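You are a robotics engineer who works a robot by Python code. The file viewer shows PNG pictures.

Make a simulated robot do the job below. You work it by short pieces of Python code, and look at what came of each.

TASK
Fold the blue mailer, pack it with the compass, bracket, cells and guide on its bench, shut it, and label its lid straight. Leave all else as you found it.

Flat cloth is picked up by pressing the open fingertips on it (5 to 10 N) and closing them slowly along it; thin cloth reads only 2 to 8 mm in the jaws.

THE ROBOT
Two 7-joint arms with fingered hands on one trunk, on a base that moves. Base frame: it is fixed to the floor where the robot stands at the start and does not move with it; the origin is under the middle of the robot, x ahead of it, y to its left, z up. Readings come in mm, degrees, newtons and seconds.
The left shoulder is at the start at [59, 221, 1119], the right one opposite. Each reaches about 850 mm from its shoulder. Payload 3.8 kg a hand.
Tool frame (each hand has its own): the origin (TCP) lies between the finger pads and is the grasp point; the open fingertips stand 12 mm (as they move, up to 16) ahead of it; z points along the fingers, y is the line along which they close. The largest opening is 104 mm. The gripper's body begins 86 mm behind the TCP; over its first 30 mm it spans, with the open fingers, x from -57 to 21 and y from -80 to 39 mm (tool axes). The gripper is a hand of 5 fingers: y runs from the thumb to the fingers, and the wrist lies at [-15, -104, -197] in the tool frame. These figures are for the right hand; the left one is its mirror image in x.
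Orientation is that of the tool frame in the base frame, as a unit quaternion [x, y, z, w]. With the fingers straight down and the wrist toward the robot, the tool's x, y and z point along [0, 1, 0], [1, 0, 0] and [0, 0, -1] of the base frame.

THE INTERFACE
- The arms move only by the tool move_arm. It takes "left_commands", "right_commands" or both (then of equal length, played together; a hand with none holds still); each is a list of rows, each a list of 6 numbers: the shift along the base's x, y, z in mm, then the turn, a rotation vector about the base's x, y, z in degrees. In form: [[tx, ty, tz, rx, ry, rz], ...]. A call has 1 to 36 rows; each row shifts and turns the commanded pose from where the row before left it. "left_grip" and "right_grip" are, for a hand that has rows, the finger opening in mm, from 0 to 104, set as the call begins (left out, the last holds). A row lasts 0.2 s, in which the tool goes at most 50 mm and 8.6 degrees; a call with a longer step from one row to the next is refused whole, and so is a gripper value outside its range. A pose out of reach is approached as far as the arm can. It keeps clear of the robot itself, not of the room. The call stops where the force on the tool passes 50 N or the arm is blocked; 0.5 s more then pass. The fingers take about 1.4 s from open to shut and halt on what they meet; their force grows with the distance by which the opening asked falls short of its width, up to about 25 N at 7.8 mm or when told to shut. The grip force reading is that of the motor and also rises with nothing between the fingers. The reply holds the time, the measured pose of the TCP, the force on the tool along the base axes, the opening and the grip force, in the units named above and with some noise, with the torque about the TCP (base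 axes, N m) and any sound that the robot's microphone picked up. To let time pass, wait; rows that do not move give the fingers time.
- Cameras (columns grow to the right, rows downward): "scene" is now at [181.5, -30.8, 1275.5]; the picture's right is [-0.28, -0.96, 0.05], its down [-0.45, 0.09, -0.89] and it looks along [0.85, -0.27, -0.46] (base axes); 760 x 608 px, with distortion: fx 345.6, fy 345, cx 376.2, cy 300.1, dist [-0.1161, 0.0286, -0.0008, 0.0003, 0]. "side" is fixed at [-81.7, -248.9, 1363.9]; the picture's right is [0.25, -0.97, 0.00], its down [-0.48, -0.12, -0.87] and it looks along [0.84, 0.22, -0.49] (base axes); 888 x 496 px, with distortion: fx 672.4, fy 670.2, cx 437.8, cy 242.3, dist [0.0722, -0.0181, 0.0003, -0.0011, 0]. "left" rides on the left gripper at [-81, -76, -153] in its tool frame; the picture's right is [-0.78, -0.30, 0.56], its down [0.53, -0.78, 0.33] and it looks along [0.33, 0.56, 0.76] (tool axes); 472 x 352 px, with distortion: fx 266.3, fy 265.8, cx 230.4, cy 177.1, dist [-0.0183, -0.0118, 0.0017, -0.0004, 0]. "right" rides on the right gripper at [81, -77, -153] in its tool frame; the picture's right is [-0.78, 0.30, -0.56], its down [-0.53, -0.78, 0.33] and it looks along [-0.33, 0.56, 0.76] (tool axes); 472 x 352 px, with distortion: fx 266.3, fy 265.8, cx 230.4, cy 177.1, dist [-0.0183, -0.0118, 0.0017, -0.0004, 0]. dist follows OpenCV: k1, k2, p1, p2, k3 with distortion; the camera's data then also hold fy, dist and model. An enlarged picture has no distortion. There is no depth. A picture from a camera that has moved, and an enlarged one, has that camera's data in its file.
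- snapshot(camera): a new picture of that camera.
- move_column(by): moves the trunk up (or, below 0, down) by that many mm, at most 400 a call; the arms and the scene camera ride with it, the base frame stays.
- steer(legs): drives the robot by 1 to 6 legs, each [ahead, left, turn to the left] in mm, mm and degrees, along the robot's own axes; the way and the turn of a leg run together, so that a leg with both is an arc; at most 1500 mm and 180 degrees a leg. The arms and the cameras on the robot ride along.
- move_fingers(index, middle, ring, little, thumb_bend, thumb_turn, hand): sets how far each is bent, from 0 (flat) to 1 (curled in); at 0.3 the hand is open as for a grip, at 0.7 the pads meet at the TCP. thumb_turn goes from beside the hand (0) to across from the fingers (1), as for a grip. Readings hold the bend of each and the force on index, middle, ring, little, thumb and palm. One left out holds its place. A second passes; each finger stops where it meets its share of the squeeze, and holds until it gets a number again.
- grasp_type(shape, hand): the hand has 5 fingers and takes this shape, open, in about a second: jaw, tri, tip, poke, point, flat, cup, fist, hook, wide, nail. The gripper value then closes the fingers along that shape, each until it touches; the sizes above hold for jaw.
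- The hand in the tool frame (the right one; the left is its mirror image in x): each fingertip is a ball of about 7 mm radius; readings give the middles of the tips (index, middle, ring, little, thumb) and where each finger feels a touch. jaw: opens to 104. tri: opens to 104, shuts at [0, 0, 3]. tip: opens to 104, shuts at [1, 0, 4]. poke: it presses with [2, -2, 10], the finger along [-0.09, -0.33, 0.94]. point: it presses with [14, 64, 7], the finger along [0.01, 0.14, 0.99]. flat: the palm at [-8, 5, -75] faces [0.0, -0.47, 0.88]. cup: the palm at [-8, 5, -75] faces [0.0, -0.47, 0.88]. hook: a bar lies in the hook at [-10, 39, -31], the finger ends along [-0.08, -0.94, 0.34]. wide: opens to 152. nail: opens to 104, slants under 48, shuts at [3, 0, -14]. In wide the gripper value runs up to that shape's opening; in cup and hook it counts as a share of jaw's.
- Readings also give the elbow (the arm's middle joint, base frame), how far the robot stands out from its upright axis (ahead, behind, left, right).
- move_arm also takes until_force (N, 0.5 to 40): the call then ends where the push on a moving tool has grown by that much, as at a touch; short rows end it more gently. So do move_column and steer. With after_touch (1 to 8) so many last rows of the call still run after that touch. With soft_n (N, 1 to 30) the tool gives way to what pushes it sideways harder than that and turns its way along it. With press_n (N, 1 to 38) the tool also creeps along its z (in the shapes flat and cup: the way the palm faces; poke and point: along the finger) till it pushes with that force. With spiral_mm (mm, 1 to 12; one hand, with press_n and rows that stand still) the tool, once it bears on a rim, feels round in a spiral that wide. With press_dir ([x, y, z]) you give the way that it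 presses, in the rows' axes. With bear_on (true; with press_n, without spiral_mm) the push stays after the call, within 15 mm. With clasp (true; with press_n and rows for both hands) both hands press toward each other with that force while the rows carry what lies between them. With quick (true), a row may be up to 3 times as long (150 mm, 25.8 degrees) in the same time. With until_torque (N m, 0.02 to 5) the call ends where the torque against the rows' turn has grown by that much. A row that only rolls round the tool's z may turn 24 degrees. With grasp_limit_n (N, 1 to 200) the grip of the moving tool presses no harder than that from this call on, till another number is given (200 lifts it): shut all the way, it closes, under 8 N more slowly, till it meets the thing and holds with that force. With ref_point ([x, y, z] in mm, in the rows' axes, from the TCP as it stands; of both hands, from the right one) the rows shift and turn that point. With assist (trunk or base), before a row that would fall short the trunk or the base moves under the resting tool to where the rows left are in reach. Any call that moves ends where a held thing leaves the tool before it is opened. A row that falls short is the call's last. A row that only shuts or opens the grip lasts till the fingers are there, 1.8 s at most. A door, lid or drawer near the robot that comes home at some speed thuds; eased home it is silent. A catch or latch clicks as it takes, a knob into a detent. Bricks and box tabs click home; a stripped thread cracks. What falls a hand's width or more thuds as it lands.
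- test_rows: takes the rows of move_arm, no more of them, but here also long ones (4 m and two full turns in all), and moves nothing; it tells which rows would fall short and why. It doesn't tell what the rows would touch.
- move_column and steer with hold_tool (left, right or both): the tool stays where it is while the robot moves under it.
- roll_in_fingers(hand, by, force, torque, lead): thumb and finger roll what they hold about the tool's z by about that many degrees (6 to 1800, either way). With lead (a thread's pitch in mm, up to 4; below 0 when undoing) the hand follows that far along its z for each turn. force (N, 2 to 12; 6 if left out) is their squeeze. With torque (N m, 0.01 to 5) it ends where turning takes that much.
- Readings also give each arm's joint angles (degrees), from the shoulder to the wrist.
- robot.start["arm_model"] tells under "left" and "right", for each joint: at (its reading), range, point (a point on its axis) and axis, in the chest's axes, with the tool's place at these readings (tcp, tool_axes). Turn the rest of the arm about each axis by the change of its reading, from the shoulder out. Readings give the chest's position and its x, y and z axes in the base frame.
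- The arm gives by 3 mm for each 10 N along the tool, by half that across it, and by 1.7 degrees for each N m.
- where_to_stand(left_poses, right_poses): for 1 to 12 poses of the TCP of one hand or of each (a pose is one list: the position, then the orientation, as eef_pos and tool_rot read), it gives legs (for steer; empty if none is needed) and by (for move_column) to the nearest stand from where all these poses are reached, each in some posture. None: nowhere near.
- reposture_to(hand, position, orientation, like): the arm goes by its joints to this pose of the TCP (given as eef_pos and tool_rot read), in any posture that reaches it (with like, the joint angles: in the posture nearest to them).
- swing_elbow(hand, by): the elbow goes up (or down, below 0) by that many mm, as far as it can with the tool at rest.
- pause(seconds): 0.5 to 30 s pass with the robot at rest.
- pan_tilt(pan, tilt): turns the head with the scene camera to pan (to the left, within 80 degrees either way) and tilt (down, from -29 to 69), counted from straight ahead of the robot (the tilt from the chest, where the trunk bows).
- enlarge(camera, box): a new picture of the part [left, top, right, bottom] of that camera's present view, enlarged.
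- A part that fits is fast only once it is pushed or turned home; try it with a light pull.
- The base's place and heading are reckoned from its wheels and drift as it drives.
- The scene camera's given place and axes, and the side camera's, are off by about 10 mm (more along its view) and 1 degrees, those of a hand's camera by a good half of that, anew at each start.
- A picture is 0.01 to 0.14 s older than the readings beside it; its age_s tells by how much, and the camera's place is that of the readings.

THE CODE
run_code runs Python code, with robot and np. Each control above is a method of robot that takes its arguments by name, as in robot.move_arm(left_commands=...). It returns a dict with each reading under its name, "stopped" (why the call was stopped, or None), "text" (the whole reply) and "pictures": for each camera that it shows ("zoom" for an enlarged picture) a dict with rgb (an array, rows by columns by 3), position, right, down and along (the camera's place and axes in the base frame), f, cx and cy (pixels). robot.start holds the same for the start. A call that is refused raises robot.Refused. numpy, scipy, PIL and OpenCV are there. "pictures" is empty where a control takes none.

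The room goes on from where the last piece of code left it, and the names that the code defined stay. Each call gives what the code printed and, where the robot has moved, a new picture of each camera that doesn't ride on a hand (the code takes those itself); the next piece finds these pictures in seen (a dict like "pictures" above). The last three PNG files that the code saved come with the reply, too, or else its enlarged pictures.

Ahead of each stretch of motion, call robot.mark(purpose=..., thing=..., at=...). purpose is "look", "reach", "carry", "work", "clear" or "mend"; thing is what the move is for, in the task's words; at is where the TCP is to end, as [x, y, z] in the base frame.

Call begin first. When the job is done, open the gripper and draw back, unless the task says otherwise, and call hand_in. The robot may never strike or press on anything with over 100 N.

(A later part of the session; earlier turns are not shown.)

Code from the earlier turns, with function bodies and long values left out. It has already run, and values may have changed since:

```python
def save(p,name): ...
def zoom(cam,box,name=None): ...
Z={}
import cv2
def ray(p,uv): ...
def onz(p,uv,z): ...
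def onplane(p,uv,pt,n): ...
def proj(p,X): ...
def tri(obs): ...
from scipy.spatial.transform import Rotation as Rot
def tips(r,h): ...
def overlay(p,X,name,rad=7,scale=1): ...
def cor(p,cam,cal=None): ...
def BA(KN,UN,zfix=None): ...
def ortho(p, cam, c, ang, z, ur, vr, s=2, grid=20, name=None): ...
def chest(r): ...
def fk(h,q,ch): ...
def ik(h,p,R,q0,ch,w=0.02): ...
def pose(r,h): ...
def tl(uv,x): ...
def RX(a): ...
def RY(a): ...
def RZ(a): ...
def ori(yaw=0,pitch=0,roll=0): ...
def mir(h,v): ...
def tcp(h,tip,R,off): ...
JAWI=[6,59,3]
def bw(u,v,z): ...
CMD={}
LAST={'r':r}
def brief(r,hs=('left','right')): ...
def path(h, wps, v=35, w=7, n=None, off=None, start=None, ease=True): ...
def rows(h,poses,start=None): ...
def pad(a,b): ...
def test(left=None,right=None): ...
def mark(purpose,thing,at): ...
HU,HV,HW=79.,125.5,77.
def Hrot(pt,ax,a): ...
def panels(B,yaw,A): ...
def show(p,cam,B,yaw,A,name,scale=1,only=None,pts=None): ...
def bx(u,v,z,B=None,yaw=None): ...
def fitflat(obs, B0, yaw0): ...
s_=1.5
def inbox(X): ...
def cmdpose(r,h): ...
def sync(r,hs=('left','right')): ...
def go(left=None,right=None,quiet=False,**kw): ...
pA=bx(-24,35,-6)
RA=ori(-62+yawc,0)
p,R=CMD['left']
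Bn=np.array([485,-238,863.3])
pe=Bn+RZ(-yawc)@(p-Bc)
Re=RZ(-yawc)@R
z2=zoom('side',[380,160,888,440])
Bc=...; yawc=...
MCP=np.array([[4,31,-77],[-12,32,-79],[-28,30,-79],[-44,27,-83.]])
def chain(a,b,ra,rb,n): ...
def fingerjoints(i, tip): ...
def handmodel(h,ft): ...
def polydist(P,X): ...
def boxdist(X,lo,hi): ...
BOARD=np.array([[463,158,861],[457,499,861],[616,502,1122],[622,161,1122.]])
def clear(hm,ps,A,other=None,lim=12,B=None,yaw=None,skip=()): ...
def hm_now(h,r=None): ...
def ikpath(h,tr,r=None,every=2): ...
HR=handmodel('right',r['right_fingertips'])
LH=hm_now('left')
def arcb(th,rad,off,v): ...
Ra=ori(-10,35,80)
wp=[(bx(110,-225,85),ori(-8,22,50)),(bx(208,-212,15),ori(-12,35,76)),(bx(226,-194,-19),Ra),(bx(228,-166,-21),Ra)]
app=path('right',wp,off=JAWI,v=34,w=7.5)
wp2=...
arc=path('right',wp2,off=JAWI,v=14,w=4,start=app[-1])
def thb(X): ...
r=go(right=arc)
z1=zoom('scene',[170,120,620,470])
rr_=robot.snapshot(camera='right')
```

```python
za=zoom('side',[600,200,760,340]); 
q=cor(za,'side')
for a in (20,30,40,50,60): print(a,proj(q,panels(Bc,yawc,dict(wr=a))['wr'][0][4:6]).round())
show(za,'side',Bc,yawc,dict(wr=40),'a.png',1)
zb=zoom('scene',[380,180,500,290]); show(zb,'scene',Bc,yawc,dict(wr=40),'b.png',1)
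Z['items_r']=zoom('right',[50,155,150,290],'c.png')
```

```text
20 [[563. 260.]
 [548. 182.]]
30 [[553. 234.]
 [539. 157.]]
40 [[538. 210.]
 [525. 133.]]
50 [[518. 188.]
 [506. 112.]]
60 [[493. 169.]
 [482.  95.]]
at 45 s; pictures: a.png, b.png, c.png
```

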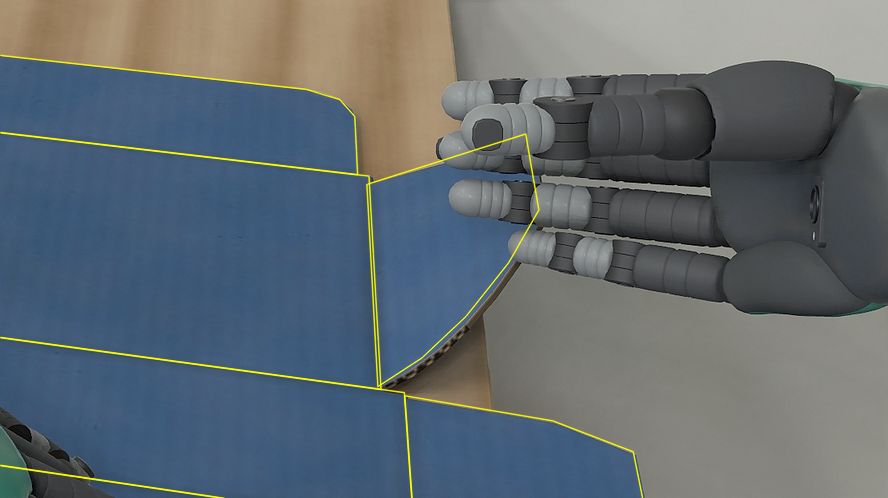

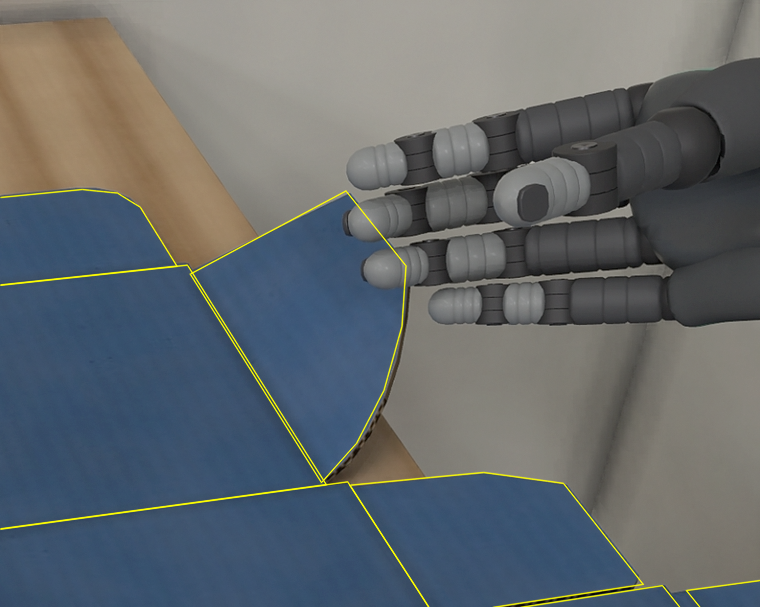

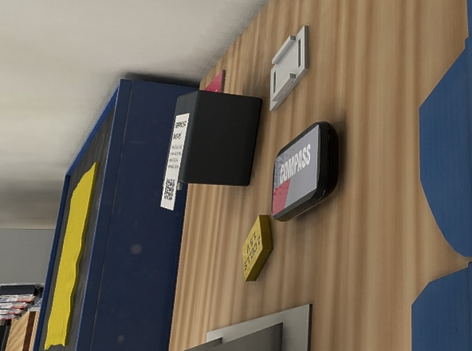

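```python
FL={0:[42,24,19.5],1:[46,26,21],2:[43,24,20],3:[34,19,17]}
def fingerjoints(i,tip):
    Ls=np.array(FL[i],float); m=MCP[i]; d=np.array(tip,float)-m; D=np.hypot(d[1],d[2]); best=None
    for b in np.radians(np.arange(0,110,1.)):
        an=np.array([0,b,1.8*b]); e=np.array([np.sum(Ls*np.cos(an)),np.sum(Ls*np.sin(an))]); err=abs(np.linalg.norm(e)-D)
        if best is None or err<best[0]: best=(err,an,e)
    _,an,e=best; a0=np.arctan2(d[2],d[1])-np.arctan2(e[1],e[0]); sc=D/np.linalg.norm(e)
    c=np.cumsum(np.c_[Ls*np.cos(an+a0),Ls*np.sin(an+a0)],0)*sc; fr=np.cumsum(Ls)/Ls.sum()
    return [m]+[m+[d[0]*fr[k],c[k,0],c[k,1]] for k in range(3)]
HR=handmodel('right',r['right_fingertips'])
fine=path('right',wp2,off=JAWI,n=60,start=app[-1]); a=0
for ps in fine:
    X=ps[0]+HR[0][:,:3]@ps[1].T
    def pen(a):
        P,T=panels(Bc,yawc,dict(wr=a))['wr']; return (polydist(P-1.5*T[:3,2],X)-HR[0][:,3]-1.5).min()
    while pen(a)<0 and a<120: a+=1
print('wing was bent to about',a)
p,R=cmdpose(r,'left'); Bn=np.array([520,-215,863.3]); yn=-35
pe=Bn+RZ(yn-yawc)@(p-Bc); Re=RZ(yn-yawc)@R
sync(r); trL=path('left',[(pe,Re)],v=9,w=2.6); test(left=trL); ikpath('left',trL,every=5)
```

```text
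wing was bent to about 70
15 rows: every row is in reach
left fingertips at the last pose, as now bent (base frame): [[487.0, -256.0, 858.0], [495.0, -270.0, 857.0], [525.0, -262.0, 857.0], [548.0, -249.0, 877.0], [521.0, -85.0, 857.0]]
   0 [ 52.   8. -53.  99.  42. -78.  -0.] 0.0 elb [269. 162. 917.]
   5 [ 55.   9. -50.  93.  54. -78. -18.] 0.0 elb [280. 167. 929.]
   10 [ 59.   8. -48.  84.  64. -80. -36.] 0.0 elb [292. 162. 944.]
   14 [ 62.   6. -48.  77.  70. -83. -47.] 0.0 elb [301. 155. 956.]
at 45 s; pictures: scene, side
```

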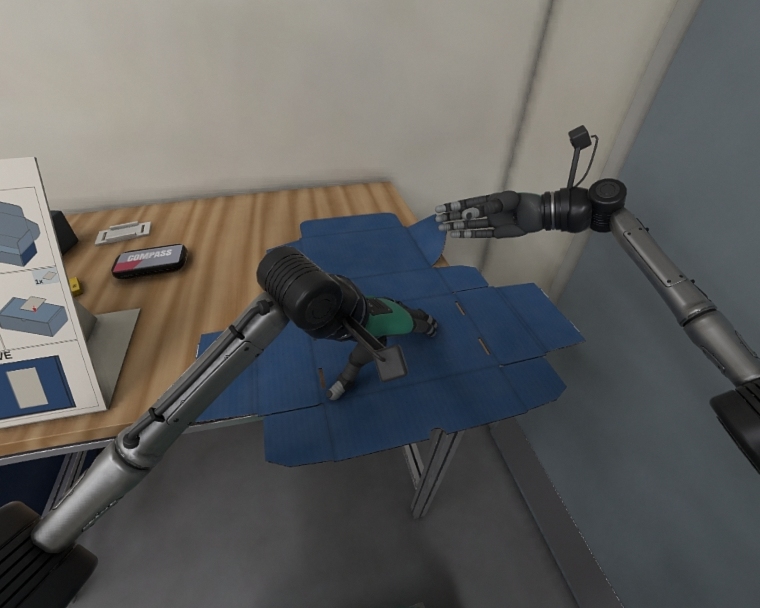

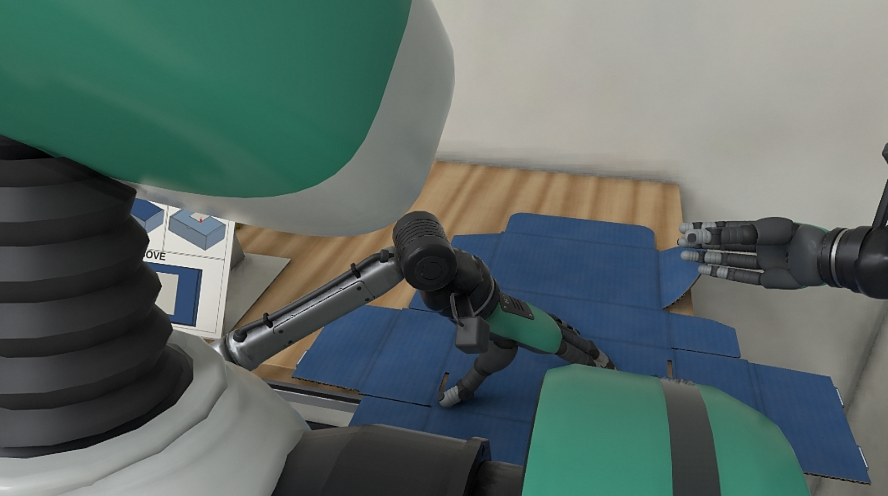

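```python
mark('mend','blue mailer',CMD['right'][0])
r=robot.grasp_type(shape='point',hand='right'); print(r['right_fingertips'],r['right_bend'])
r=robot.move_fingers(index=0.0,hand='right'); print(r['right_fingertips'],r['right_bend']); brief(r); LAST['r']=r
HR=handmodel('right',r['right_fingertips'])
for t in np.linspace(0,1,8):
    print(round(t,2),clear(HR,pose(r,'right'),dict(wr=42),B=Bc+(Bn-Bc)*t,yaw=yawc+(yn-yawc)*t,lim=25))
for th in (105,110,115,120,125): print(th,clear(*hm_now('left'),dict(back=th),skip=('base','sl','front'),lim=15))
za=zoom('scene',[410,110,650,280]); show(za,'scene',None,0,{},'a.png',1,pts=tips(r,'right'))
zb=zoom('side',[640,170,888,330]); show(zb,'side',None,0,{},'b.png',1,pts=tips(r,'right'))
```

```text
[[14.7, 65.2, -0.8], [-10.1, -7.0, -55.1], [-25.3, -10.7, -56.5], [-35.6, -9.8, -62.5], [18.0, 32.6, -28.3]] [0.27, 0.98, 0.96, 0.97, 0.99, 0.58]
[[11.9, 96.9, -24.1], [-9.9, -7.1, -56.5], [-24.8, -9.7, -62.1], [-36.8, -10.7, -67.4], [17.7, 30.7, -26.1]] [0.0, 1.0, 1.0, 1.0, 1.0, 0.87]
t 47.7 stopped: None
  left [463.1, -201.8, 851.9] F [3.3, 3.2, 20.3] M [0.52, 0.21, -0.22] gap 160.9 gf 10.3 ff [0.8, 4.5, 0.9, 0.0, 13.6, 0.1] elb [272. 156. 922.]
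  right [637.2, -358.2, 983.8] F [0.4, 0.3, 1.1] M [-0.02, -0.01, -0.05] gap 50.4 gf 0.0 ff [0.1, 0.0, 0.0, 0.0, 0.0, 0.1] elb [ 210. -511.  986.]
  extra {'left_mean force': [3.14, 2.32, 20.04], 'left_still pressing with': 20, 'left_touch': [[-12.1, 91.0, -11.9], [3.0, 103.3, -12.4], [33.1, 91.2, -11.8], None, [4.6, -84.2, -11.6]], 'right_mean force': [0.01, 0.0, -0.23]}
0.0 
0.14 
0.29 
0.43 
0.57 
0.71 
0.86 
1.0 
105 efl:thumbD10 table:ringD1
110 back:littleM12 lid:littleP14 efl:thumbD10 wl:wrist11 table:ringD1
115 back:littleM7 lid:wrist2 tuck:wrist6 efl:thumbD10 wl:wrist-7 table:ringD1
120 back:littleP1 lid:wrist-10 tuck:wrist-6 efl:thumbD10 wl:wrist-25 table:ringD1
125 back:littleP-6 lid:wrist-22 tuck:wrist-21 efl:thumbD10 wl:wrist-31 table:ringD1
at 48 s; pictures: scene, side, a.png, b.png
```

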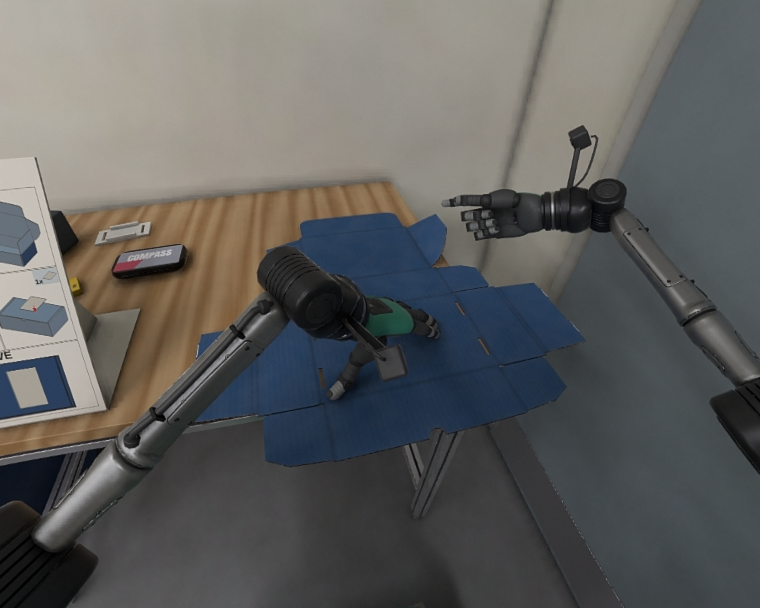

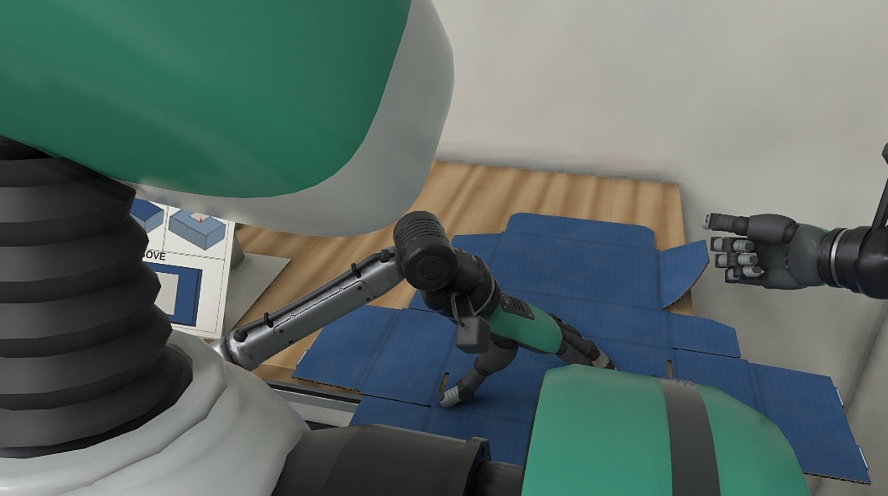

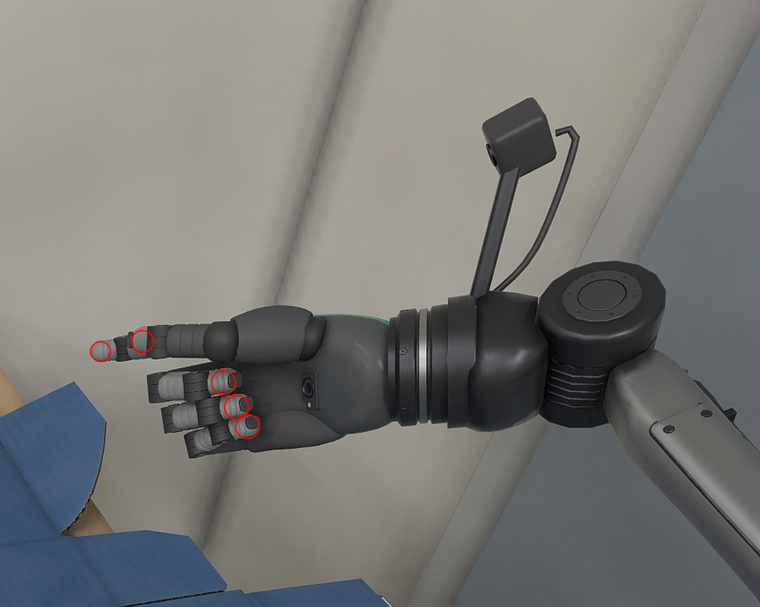

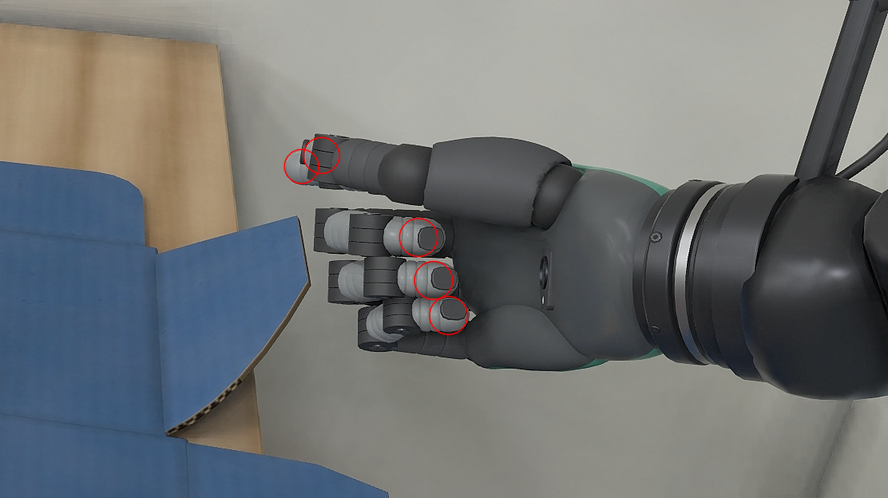

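```python
def thumbjoints(t):
    Ls=np.array([47,33,24.]); m=np.array([3,-22,-90.]); d=np.array(t,float)-m; D=np.linalg.norm(d); best=None
    for b in np.radians(np.arange(0,100,1.)):
        an=np.array([0,b,2.1*b]); e=np.array([np.sum(Ls*np.cos(an)),np.sum(Ls*np.sin(an))]); err=abs(np.linalg.norm(e)-D)
        if best is None or err<best[0]: best=(err,an,e)
    _,an,e=best; an=an-np.arctan2(e[1],e[0]); e1=d/D; e2=np.cross(e1,[1,0,0]); 
    e2=e2/np.linalg.norm(e2)   # toward the fingers
    c=np.cumsum(np.c_[Ls*np.cos(an),Ls*np.sin(an)],0)*D/np.linalg.norm(e)
    return [m]+[m+c[k,0]*e1+c[k,1]*e2 for k in range(3)]
def handmodel(h,ft):
    ft=[mir(h,t) for t in ft]; S=[];N=[]
    def add(n,l): S.extend(l); N.extend([n]*len(l))
    for i,n in enumerate(('index','middle','ring','little')):
        J=fingerjoints(i,ft[i]); add(n+'P',chain(J[0],J[1],10.5,9.5,6)); add(n+'M',chain(J[1],J[2],9.5,8.5,4)); add(n+'D',chain(J[2],J[3],8.5,7,4))
    J=thumbjoints(ft[4]); add('thumb',chain(J[0],J[1],15,13,5)+chain(J[1],J[2],11,10,4)); add('thumbD',chain(J[2],J[3],9.5,7.5,4))
    for x in(5,-10,-26,-41): add('palm',chain([x,22,-85],[x*.75-4,-42,-114],14,19,6))
    add('wrist',chain([-15,-62,-140],[-15,-104,-197],38,42,4)); add('wrist',[np.array([-15+k,-104,-197,40.]) for k in(-25,25)])
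    add('cam',[np.array([88,-84,-166,26.])]+chain([20,-76,-160],[80,-82,-165],9,9,5))
    S=np.array(S); S[:,:3]=[mir(h,s) for s in S[:,:3]]; return S,np.array(N)
print(np.round(thumbjoints([0,-60,2])),np.round(thumbjoints([17.7,30.7,-26.1])))
sync(r); p,R=CMD['left']
pe=Bn+RZ(yn-yawc)@(p-Bc); Re=RZ(yn-yawc)@R
T=Bn+(tips(r,'left')-Bc)@RZ(yn-yawc).T; ax=T[0]-T[4]; ax[2]=0; ax/=np.linalg.norm(ax)
Rl=Rot.from_rotvec(ax*np.radians(13)).as_matrix(); piv=(T[0]+T[4])/2+(p-pose(r,'left')[0])*[0,0,1]
trL=path('left',[(pe,Re)],v=9,w=2.6); trL+=path('left',[(piv+Rl@(pe-piv),Rl@Re)],w=3,start=trL[-1],n=5)
test(left=trL)
mark('work','blue mailer',trL[-1][0])
r=go(left=trL,press_n=19,press_dir=[0,0,-1],bear_on=True)
Bc=Bn.copy(); yawc=yn; print(inbox(tips(r,'left')))
z1=zoom('scene',[170,170,620,470]); show(z1,'scene',Bc,yawc,dict(wr=40),'a.png',1.5,pts=tips(r,'left'))
z2=zoom('side',[380,160,888,440]); show(z2,'side',Bc,yawc,dict(wr=40),'b.png',1.5,pts=tips(r,'left'))
```

```text
[[  3. -22. -90.]
 [  2. -51. -53.]
 [  1. -62. -22.]
 [  0. -60.   2.]] [[  3. -22. -90.]
 [ 10. -18. -44.]
 [ 16.   7. -23.]
 [ 18.  31. -26.]]
20 rows: every row is in reach
left fingertips at the last pose, as now bent (base frame): [[481.0, -256.0, 858.0], [494.0, -270.0, 861.0], [524.0, -262.0, 867.0], [542.0, -248.0, 891.0], [520.0, -85.0, 857.0]]
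left off by [-4.  -3.7  0.7]
t 52.3 stopped: None
  left [504.9, -172.2, 853.8] F [-7.7, -1.3, 20.6] M [0.61, 0.09, 0.67] gap 159.8 gf 10.3 ff [6.2, 0.7, 0.0, 0.0, 14.1, 0.0] elb [291. 175. 939.]
  right [635.4, -360.2, 984.6] F [0.3, -0.1, -0.7] M [0.02, 0.0, -0.02] gap 50.9 gf 0.1 ff [0.0, 0.1, 0.1, 0.1, 0.0, 0.0] elb [ 210. -511.  986.]
  extra {'left_still pressing with': 19, 'left_touch': [[-11.1, 88.9, -12.5], [0.7, 100.8, -8.7], None, None, [-7.0, -85.7, -12.3]], "left joints allow a turn about the tool's z of": [130.0, -120.0]}
[[ -5.7 -58.4   4.2]
 [ 10.3 -62.9   5.1]
 [ 30.8 -40.5  15.9]
 [ 37.5 -19.2  39.2]
 [-86.6  96.    5.3]]
at 52 s; pictures: scene, side, a.png, b.png
```

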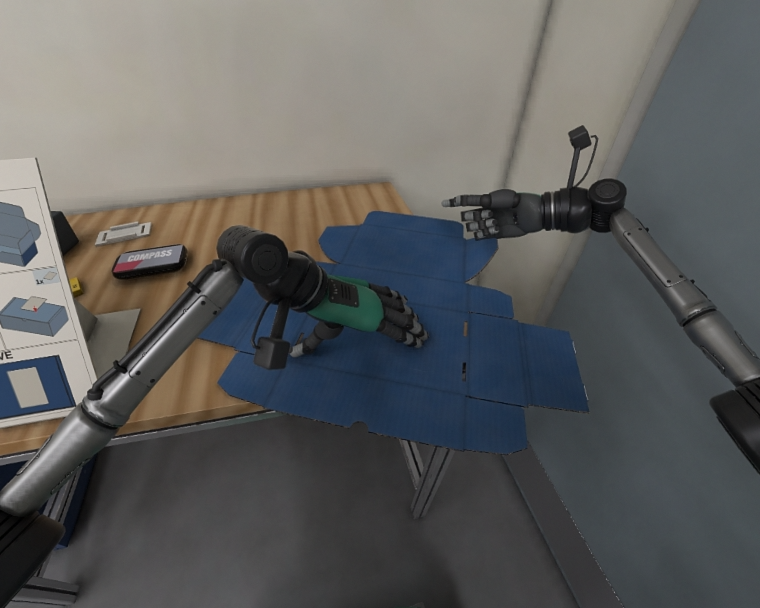

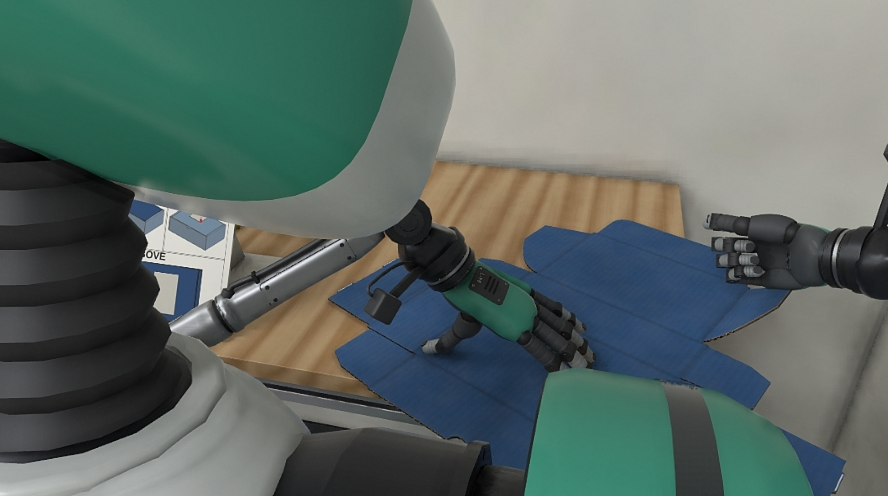

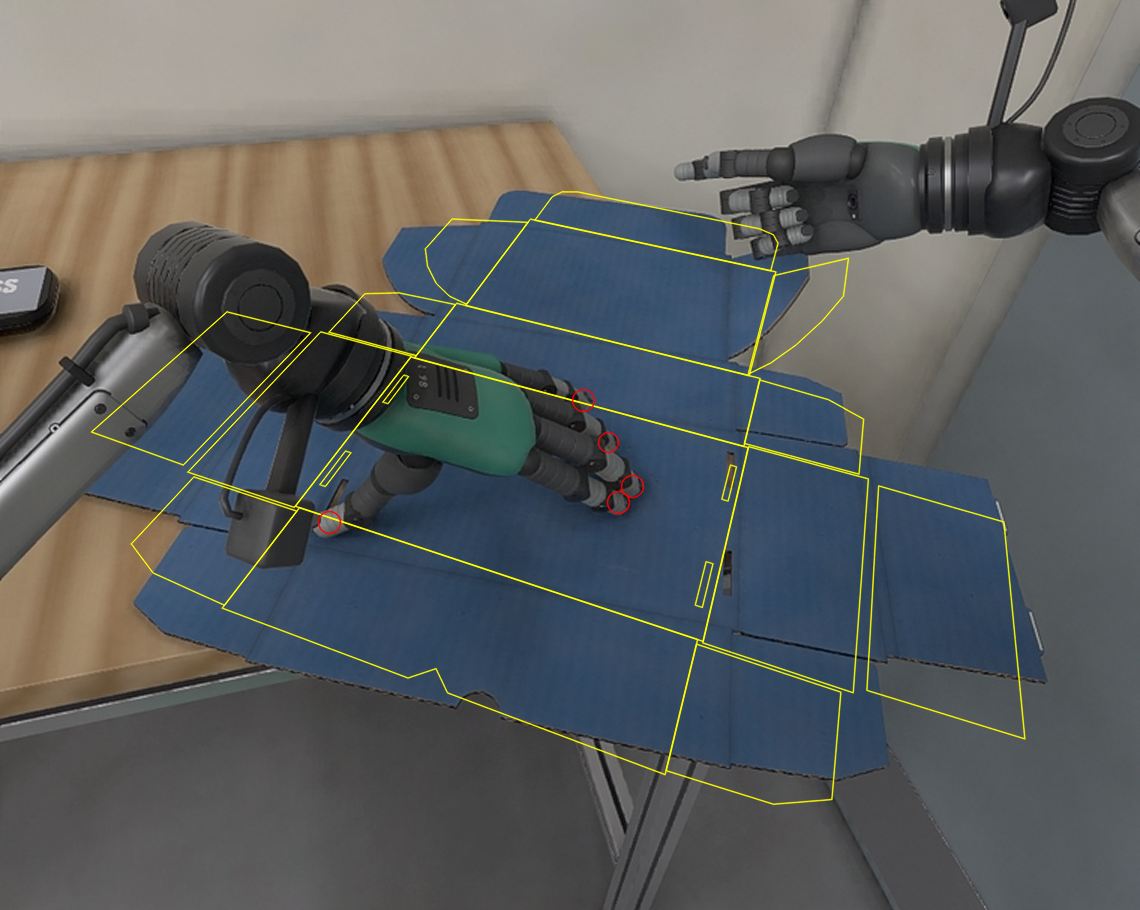

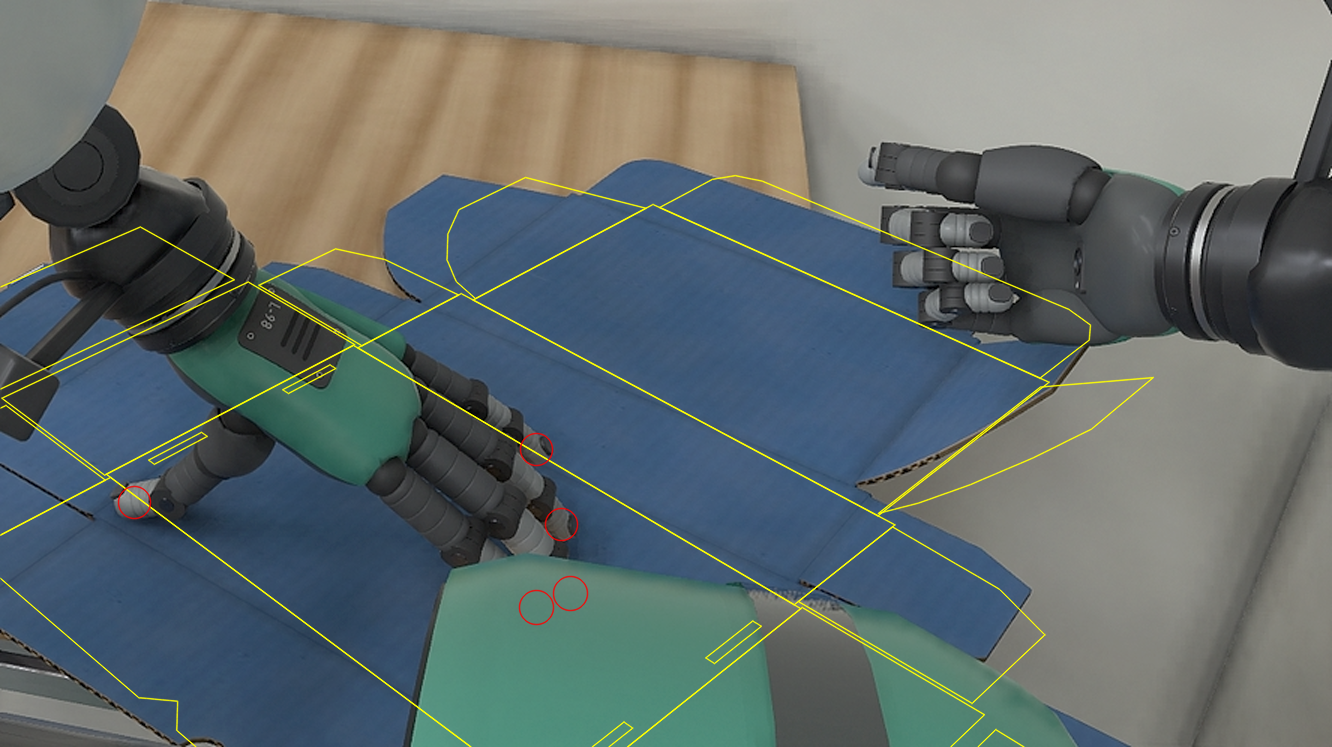

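```python
Bc,yawc=fitflat([('scene',z1,(731/s_,469/s_),(42,-119,0)),('scene',z1,(728/s_,573/s_),(-42,-119,0)),('scene',z1,(1046/s_,681/s_),(-74,-284,0)),('scene',z1,(989/s_,479/s_),(74,-284,0)),('scene',z1,(134/s_,601/s_),(-139,197,0)),('side',z2,(443/s_,175/s_),(280,182,0)),('side',z2,(1030/s_,591/s_),(139,-197,0))],Bc,-27)
print(inbox(tips(r,'left')))
print('table edge v at u=180:',[v for v in range(-60,-140,-1) if bx(180,v,0)[1]<-384][0])
PT=np.array([11.9,96.9,-24.1]); HR=handmodel('right',r['right_fingertips']); LH=hm_now('left')
PD=PT-MCP[0]; PD=PD/np.linalg.norm(PD)
def frame(d,up):
    d=np.array(d,float); d/=np.linalg.norm(d); up=np.array(up,float); up=up-(up@d)*d; up/=np.linalg.norm(up); return np.c_[d,up,np.cross(d,up)]
def ptr(h,yaw,pitch,roll=0,box=True):
    # index pointing along yaw (box frame), pitch down; roll 0 = palm down, + = thumb side up
    d=np.array([np.cos(np.radians(yaw))*np.cos(np.radians(pitch)),np.sin(np.radians(yaw))*np.cos(np.radians(pitch)),-np.sin(np.radians(pitch))])
    up=np.array([np.cos(np.radians(yaw))*np.sin(np.radians(pitch)),np.sin(np.radians(yaw))*np.sin(np.radians(pitch)),np.cos(np.radians(pitch))])
    W=Rot.from_rotvec(d*np.radians(roll if h=='right' else -roll)).as_matrix()@frame(d,up)
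    Tm=frame(mir(h,PD),[0,0.6,-0.8]); return (RZ(yawc) if box else np.eye(3))@W@Tm.T
def describe(h,R):
    Tm=frame(mir(h,PD),[0,0.6,-0.8]); W=RZ(-yawc)@R@Tm; d=W[:,0]; yaw=np.degrees(np.arctan2(d[1],d[0])); pit=-np.degrees(np.arcsin(d[2]))
    W0=RZ(-yawc)@ptr(h,yaw,pit)@Tm; rl=np.degrees(np.arctan2(W[:,1]@W0[:,2],W[:,1]@W0[:,1])); return np.round([yaw,pit,rl if h=='right' else -rl])
sync(r,['right'])
print('now',describe('right',CMD['right'][1]),inbox(CMD['right'][0]+CMD['right'][1]@PT))
for th in (115,120,125,130): print(th,clear(*LH,dict(back=th),skip=('base','sl','front','efl'),lim=15))
P=lambda *a: ptr('right',*a)
wpA=[(bx(215,-118,62),P(76,24,45)),(bx(208,-140,34),P(80,22,30)),(bx(208,-155,10),P(82,20,25)),(bx(207,-160,-14),P(82,20,25))]
wpB=[(bx(186,-163,-15),P(84,12,22)),(bx(171,-158,-19),P(86,0,20)),(bx(174,-140,-22),P(88,-6,18)),(bx(178,-103,-20),P(88,-7,18))]
tA=path('right',wpA,off=PT,v=20,w=6); tB=path('right',wpB,off=PT,v=16,w=5,start=tA[-1])
def minang(hm,ps,A,key,names,a0,step):
    X=ps[0]+hm[0][:,:3]@ps[1].T; a=a0
    for _ in range(200):
        PN=panels(Bc,yawc,{**A,key:a})
        if min((polydist(PN[n][0]-1.5*PN[n][1][:3,2],X)-hm[0][:,3]-1.5).min() for n in names)>=0: break
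        a+=step
    return a
a=40
for i,ps in enumerate(tA+tB):
    a=minang(HR,ps,{},'wr',['wr'],a,-1)
    print(i,np.round(inbox(ps[0]+ps[1]@PT)),'wing',a,clear(HR,ps,dict(wr=a if i<len(tA)+2 else 0),LH,lim=15))
test(right=tA+tB); ikpath('right',tA+tB,every=3)
```

```text
fit [ 512.3 -217.6  -26.7] res [-0.3  0.  -0.3 -0.4  0.5  0.9 -0.7 -0.  -0.2  0.7  0.3 -0.   1.1 -0.8]
[[ -8.3 -51.3   4.2]
 [  6.8 -58.    5.1]
 [ 30.4 -38.8  15.9]
 [ 40.1 -18.6  39.2]
 [-66.  113.3   5.3]]
table edge v at u=180: -96
now [ 64.  19. 102.] [269.2 -57.9  92.1]
115 back:littleM9 lid:littleM9 wl:wrist14 table:indexD0
120 back:littleM3 lid:wrist-3 tuck:wrist-1 wl:wrist-3 table:indexD0
125 back:littleM-4 lid:wrist-16 tuck:wrist-15 wl:wrist-16 table:indexD0
130 back:littleM-10 lid:wrist-26 tuck:wrist-26 wl:wrist-24 table:indexD0
0 [266. -60.  92.] wing 40 
1 [261. -63.  92.] wing 40 
2 [255. -68.  91.] wing 40 
3 [249. -73.  89.] wing 40 
4 [244. -78.  87.] wing 40 
5 [239. -84.  84.] wing 40 
6 [234. -89.  81.] wing 40 
7 [229. -95.  78.] wing 40 
8 [ 225. -102.   74.] wing 40 
9 [ 221. -108.   69.] wing 40 
10 [ 217. -114.   65.] wing 40 
11 [ 214. -121.   59.] wing 40 
12 [ 211. -127.   52.] wing 40 
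13 [ 209. -135.   41.] wing 40 wr:indexM9
14 [ 208. -145.   27.] wing 30 wr:indexD1
15 [ 208. -155.   10.] wing 5 wr:indexD0 wallR:wrist6
16 [ 207. -159.   -5.] wing -16 wr:indexD1 wallR:wrist3
17 [ 207. -160.  -14.] wing -25 wr:indexD0 wallR:wrist2
18 [ 201. -161.  -14.] wing -25 wr:indexD1 wallR:wrist0
19 [ 191. -163.  -15.] wing -25 wr:indexD1 wallR:wrist-2
20 [ 183. -163.  -15.] wing -25 wr:indexD6 wallR:wrist-4
21 [ 177. -162.  -17.] wing -25 wr:indexD10 wallR:wrist-4
22 [ 172. -159.  -19.] wing -25 ebr:indexM15 wr:indexD12 wallR:wrist-2
23 [ 171. -151.  -21.] wing -25 wr:indexD11 wallR:wrist3
24 [ 174. -137.  -22.] wing -57 wr:indexM8 wallR:wrist13
25 [ 176. -122.  -22.] wing -89 lid:indexD14 wr:indexM6
26 [ 177. -110.  -21.] wing -126 lid:indexD9 wr:indexP5 table:indexD5
27 [ 178. -103.  -20.] wing -143 lid:indexD7 wr:indexP4 table:indexD-1
28 rows: right hand would fall short: row 25 (row 25: the arm is stretched; short by 10.0 mm and 2.0 degrees; the last pose is in reach with the trunk moved by -100.0 mm; with assist the robot looks for a place from which the rows are in reach)
right fingertips at the last pose, as now bent (base frame): [[627.0, -390.0, 842.0], [580.0, -473.0, 788.0], [590.0, -486.0, 785.0], [599.0, -496.0, 784.0], [585.0, -419.0, 802.0]]
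   0 [ 50.  50. -21.  70. 111. -64.  42.] 0.0 elb [ 205. -516.  988.]
   3 [ 51.  52. -21.  71. 109. -71.  28.] 0.0 elb [ 200. -524.  997.]
   6 [ 50.  55. -21.  71. 107. -74.  12.] 0.0 elb [ 192. -532. 1002.]
   9 [ 48.  57. -20.  70. 106. -76.  -7.] 0.0 elb [ 183. -537. 1003.]
   12 [ 46.  57. -19.  66. 105. -77. -28.] 0.0 elb [ 178. -538. 1000.]
   15 [ 46.  53. -18.  53. 106. -79. -55.] 0.0 elb [ 190. -525.  989.]
   18 [ 44.  51. -17.  49. 108. -79. -61.] 0.0 elb [ 189. -521.  979.]
   21 [ 40.  46. -10.  43. 116. -82. -76.] 0.0 elb [ 187. -506.  958.]
   24 [ 58.  36. -12.  11. 115. -92. -96.] 2.7 elb [ 255. -465.  980.]
   25 [ 58.  34. -12.  11. 114. -91. -96.] 2.7 elb [ 259. -459.  979.]
   26 [ 59.  33. -11.  11. 114. -90. -96.] 2.3 elb [ 263. -454.  979.]
   27 [ 59.  33. -11.  11. 114. -89. -96.] 2.0 elb [ 265. -452.  979.]
at 52 s; pictures: scene, side
```

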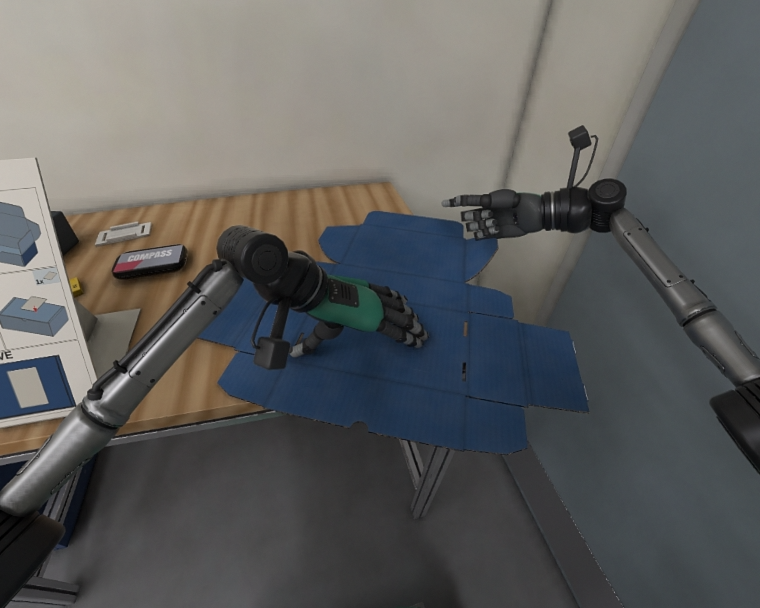

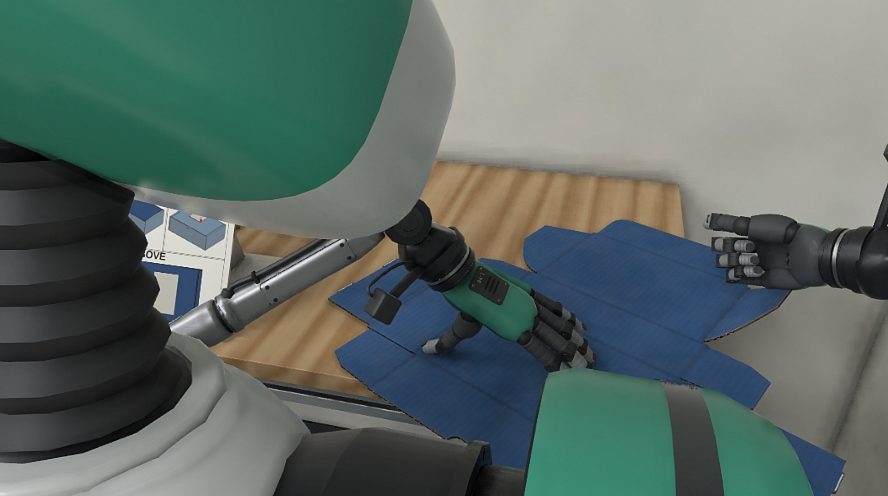

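```python
def turnbox(h,Bn,yn,N,v=9,w=2.6,**kw):
    global Bc,yawc
    sync(LAST['r'],[h]); p,R=CMD[h]; Bn=np.r_[Bn[:2],Bc[2]]
    pe=Bn+RZ(yn-yawc)@(p-Bc); Re=RZ(yn-yawc)@R
    tr=path(h,[(pe,Re)],v=v,w=w); mark('work','blue mailer',pe)
    r=go(**{h:tr},press_n=N,press_dir=[0,0,-1],bear_on=True,**kw); Bc=Bn; yawc=yn; return r
r=turnbox('left',[512,-210],-41,19); print(inbox(tips(r,'left')))
z1=zoom('scene',[170,170,620,500]); show(z1,'scene',Bc,yawc,dict(wr=40),'a.png',1.5,pts=tips(r,'left'))
```

```text
t 54.2 stopped: None
  left [518.3, -163.0, 852.0] F [-3.9, -1.6, 19.2] M [0.84, -0.22, 0.7] gap 162.5 gf 9.1 ff [0.3, 3.8, 0.1, 0.0, 14.3, 0.1] elb [300. 170. 957.]
  right [635.8, -360.3, 984.4] F [0.1, -0.1, -0.3] M [0.0, 0.0, 0.01] gap 50.9 gf 0.1 ff [0.0, 0.0, 0.0, 0.1, 0.0, 0.0] elb [ 210. -511.  986.]
  extra {'left_still pressing with': 19, 'left_touch': [[-11.4, 91.6, -13.1], [1.3, 99.6, -10.0], None, None, [-4.7, -84.6, -11.8]], "left joints allow a turn about the tool's z of": [110.0, -140.0]}
[[ -6.2 -51.4   6.4]
 [  9.5 -54.1   4.5]
 [ 31.4 -36.5  13.7]
 [ 40.9 -16.5  37.2]
 [-64.1 115.7   3.8]]
at 54 s; pictures: scene, side, a.png
```

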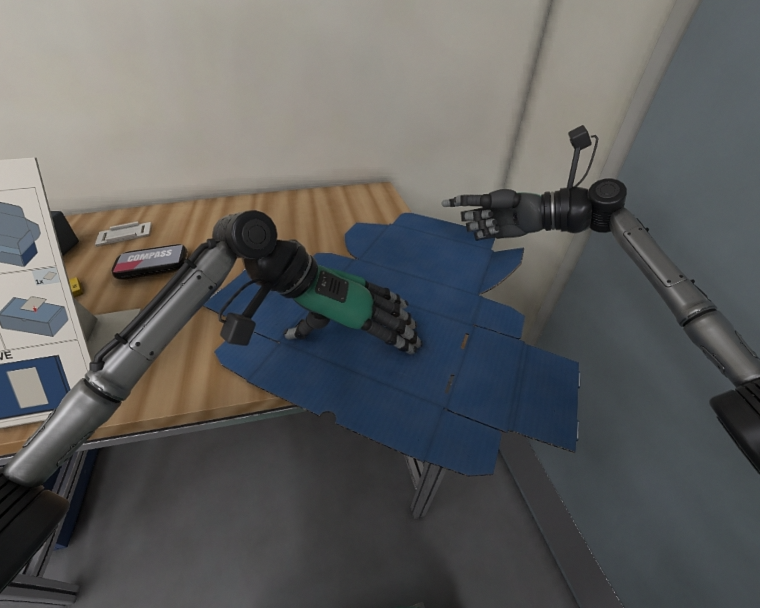

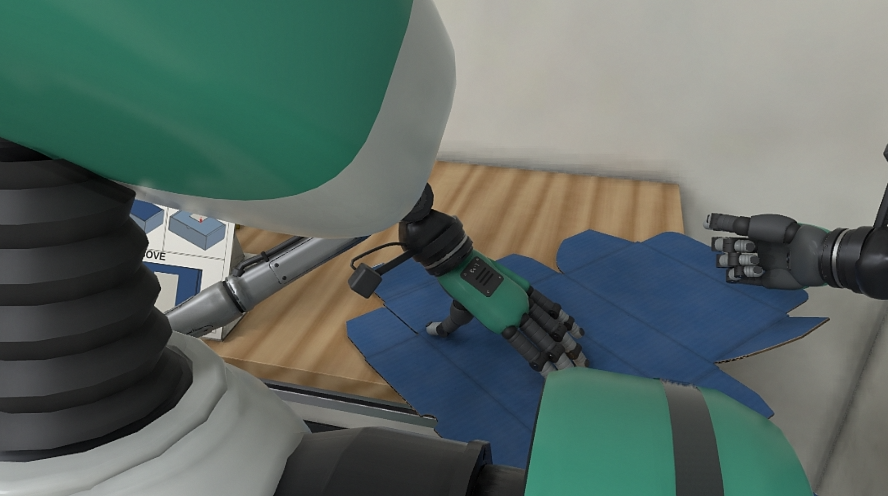

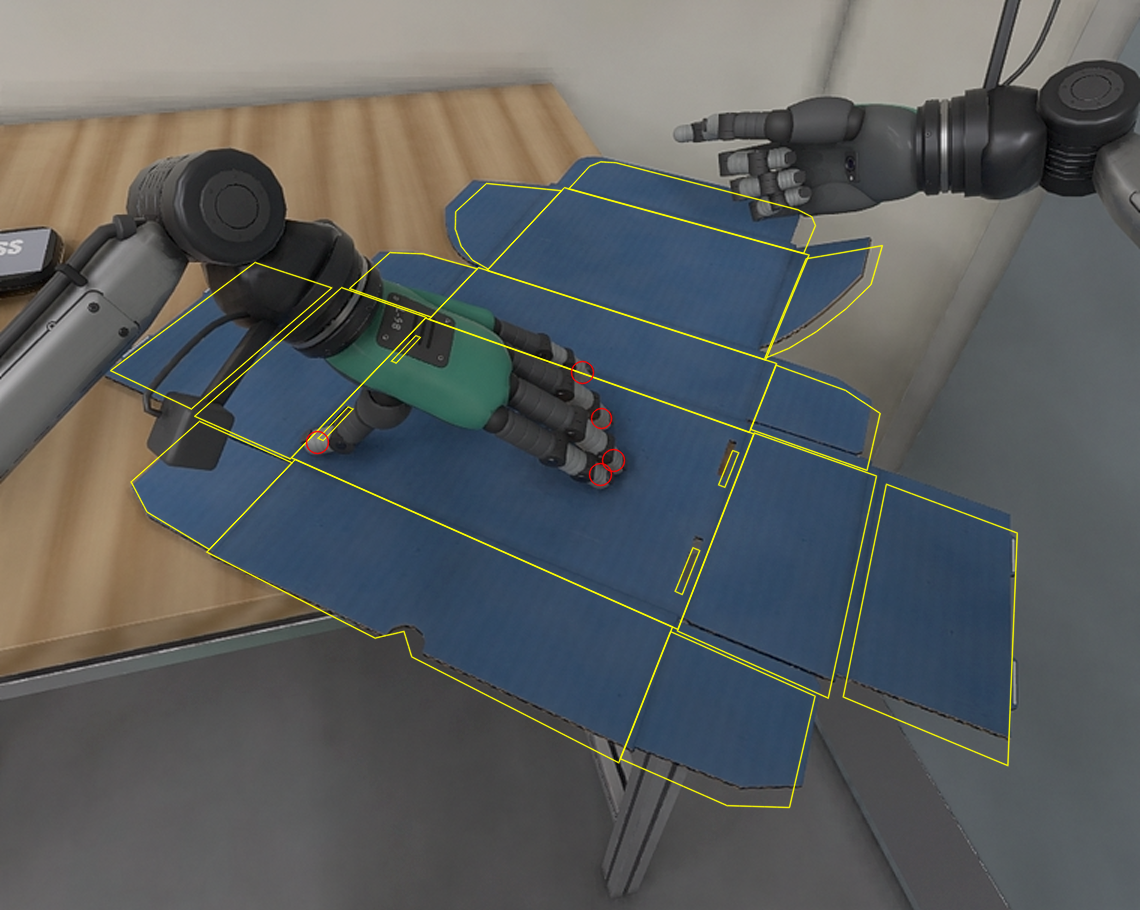

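```python
sdn=seen['side']
Bc,yawc=fitflat([('scene',z1,(726/s_,460/s_),(42,-119,0)),('scene',z1,(692/s_,560/s_),(-42,-119,0)),('scene',z1,(131/s_,484/s_),(-139,197,0)),('scene',z1,(473/s_,180/s_),(280,182,0)),('side',sdn,(589,229),(280,182,0)),('side',sdn,(346,322),(-139,197,0))],Bc,-39)
print('table edge v at u=180:',[v for v in range(0,-140,-1) if bx(180,v,0)[1]<-384][0])
sync(r,['right']); LH=hm_now('left')
print('now',describe('right',CMD['right'][1]),inbox(CMD['right'][0]+CMD['right'][1]@PT))
for th in (115,120,125,130): print(th,clear(*LH,dict(back=th),skip=('base','sl','front','efl'),lim=15))
wpA=[(bx(220,-112,64),P(78,24,62)),(bx(209,-140,35),P(80,22,45)),(bx(208,-155,10),P(81,20,38)),(bx(207,-160,-17),P(82,19,35))]
wpB=[(bx(186,-162,-18),P(84,11,30)),(bx(172,-157,-21),P(86,0,26)),(bx(174,-140,-24),P(87,-6,24)),(bx(178,-98,-22),P(87,-7,22))]
tA=path('right',wpA,off=PT,v=22,w=7); tB=path('right',wpB,off=PT,v=17,w=5.5,start=tA[-1])
a=40
for i,ps in enumerate(tA+tB):
    if i<len(tA)+3: a=minang(HR,ps,{},'wr',['wr'],a,-1)
    else: a=0
    print(i,np.round(inbox(ps[0]+ps[1]@PT)),'wing',a,clear(HR,ps,dict(wr=a),LH,lim=15))
wpC=[(arcb(10,100,10,-96),P(87,-6,22)),(arcb(30,100,10,-92),P(88,0,20)),(arcb(55,100,10,-90),P(90,8,15)),(arcb(80,100,10,-90),P(94,16,10)),(arcb(100,100,10,-90),P(97,20,5)),(arcb(120,100,10,-90),P(100,24,0))]
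tC=path('right',wpC,off=PT,v=15,w=5,start=tB[-1]); a=0
for i,ps in enumerate(tC):
    a=minang(HR,ps,{},'back',['back','lid'],max(a,int(thb(ps[0]+ps[1]@PT))-3),1)
    print(i,np.round(inbox(ps[0]+ps[1]@PT)),'back',a,clear(HR,ps,dict(back=a),LH,lim=15))
test(right=tA+tB); ikpath('right',tA+tB+tC,every=4)
```

```text
fit [ 516.3 -211.2  -39.1] res [ 0.3 -1.6 -0.8 -0.7 -0.1  0.9  1.4  0.7  0.   0.2 -1.2  0.2]
table edge v at u=180: -77
now [ 76.  19. 101.] [276.7  -6.   92.1]
115 back:littleM13 lid:littleM14 wl:wrist15 table:thumbD-1
120 back:littleM7 lid:wrist-2 tuck:wrist-0 wl:wrist-3 table:thumbD-1
125 back:littleM0 lid:wrist-16 tuck:wrist-14 wl:wrist-16 table:thumbD-1
130 back:littleM-6 lid:wrist-25 tuck:wrist-24 wl:wrist-23 table:thumbD-1
0 [272. -14.  92.] wing 40 
1 [263. -30.  90.] wing 40 
2 [253. -48.  87.] wing 40 
3 [243. -66.  83.] wing 40 
4 [234. -83.  77.] wing 40 
5 [226. -99.  71.] wing 40 
6 [ 220. -113.   64.] wing 40 
7 [ 215. -124.   55.] wing 40 
8 [ 211. -133.   44.] wing 40 wr:indexM11
9 [ 208. -145.   29.] wing 32 wr:indexM1
10 [ 208. -155.   10.] wing 32 wr:indexM1
11 [ 207. -159.   -7.] wing 32 
12 [ 207. -160.  -17.] wing 32 
13 [ 202. -161.  -17.] wing 32 
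14 [ 192. -162.  -18.] wing 32 
15 [ 184. -162.  -18.] wing 32 
16 [ 178. -161.  -19.] wing 0 wr:indexD11
17 [ 172. -158.  -21.] wing 0 wr:indexD13
18 [ 172. -148.  -23.] wing 0 wr:indexD12
19 [ 175. -133.  -24.] wing 0 wr:indexM9
20 [ 176. -118.  -24.] wing 0 lid:indexD14 wr:indexM8
21 [ 177. -105.  -23.] wing 0 lid:indexD10 wr:indexP7 table:indexD14
22 [178. -98. -22.] wing 0 lid:indexM7 wr:indexP7 ir:cam8 table:indexD9
0 [179. -97. -16.] back 0 lid:indexM1 wr:indexP0 ir:cam6 table:indexD9
1 [179. -96.  -4.] back 7 lid:indexM1 wr:indexP0 ir:cam5 table:indexD9
2 [179. -96.  11.] back 15 lid:indexM1 wr:indexP-0 ir:cam12 table:indexD13
3 [176. -94.  24.] back 24 lid:indexM2 wr:indexP-0
4 [171. -92.  38.] back 32 lid:indexM1 wr:indexP-1
5 [165. -91.  50.] back 40 lid:indexM1 ebr:thumb14 wr:indexP-2
6 [157. -90.  62.] back 48 lid:indexM0 ebr:thumb8 wr:indexP-2
7 [147. -90.  72.] back 56 lid:indexM1 ebr:thumb3 wr:indexP-2
8 [136. -90.  81.] back 64 lid:indexM1 ebr:thumb-1 wr:indexP-2
9 [124. -90.  89.] back 71 lid:indexM1 ebr:thumb-4 wr:indexP-1
10 [111. -90.  94.] back 78 lid:indexM1 ebr:thumb-8 wr:palm-2
11 [ 97. -90.  97.] back 85 lid:indexD0 ebr:thumb-11 wr:palm-1
12 [ 83. -90.  98.] back 93 lid:indexD0 ebr:thumb-11 wr:indexM3
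13 [ 69. -90.  99.] back 101 lid:indexD0 ebr:thumb-10 wr:thumbD4
14 [ 55. -90.  96.] back 109 lid:indexD0 ebr:thumb-7 wr:thumbD3
15 [ 44. -90.  93.] back 116 lid:indexD1 ebr:thumb-6 wr:thumbD3
16 [ 38. -90.  90.] back 120 lid:indexD1 ebr:thumb-5 wr:thumbD3
23 rows: every row is in reach
right fingertips at the last pose, as now bent (base frame): [[594.0, -399.0, 840.0], [527.0, -468.0, 787.0], [533.0, -482.0, 782.0], [539.0, -494.0, 781.0], [544.0, -416.0, 802.0]]
   0 [ 48.  51. -20.  72. 112. -64.  42.] 0.0 elb [ 199. -520.  988.]
   4 [ 31.  64. -11.  85. 113. -64.  23.] 0.0 elb [ 133. -560. 1008.]
   8 [ 10.  67.   4.  88. 113. -62.  -9.] 0.0 elb [  88. -569. 1008.]
   12 [  8.  59.   5.  80. 112. -63. -36.] 0.0 elb [  82. -550.  970.]
   16 [  5.  48.  12.  76. 118. -66. -58.] 0.0 elb [  72. -519.  926.]
   20 [ 17.  37.   8.  63. 121. -70. -74.] 0.0 elb [ 116. -478.  895.]
   24 [ 18.  37.   7.  67. 119. -67. -70.] 0.0 elb [ 120. -479.  897.]
   28 [ 13.  47.   8.  84. 114. -62. -55.] 0.0 elb [  97. -516.  926.]
   32 [  7.  58.  12.  99. 109. -62. -45.] 0.0 elb [  79. -550.  968.]
   36 [  0.  62.  18. 109. 105. -65. -44.] 0.0 elb [  65. -562.  989.]
   39 [ -3.  63.  20. 114. 102. -66. -46.] 0.0 elb [  58. -563.  992.]
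at 54 s; pictures: scene, side
```

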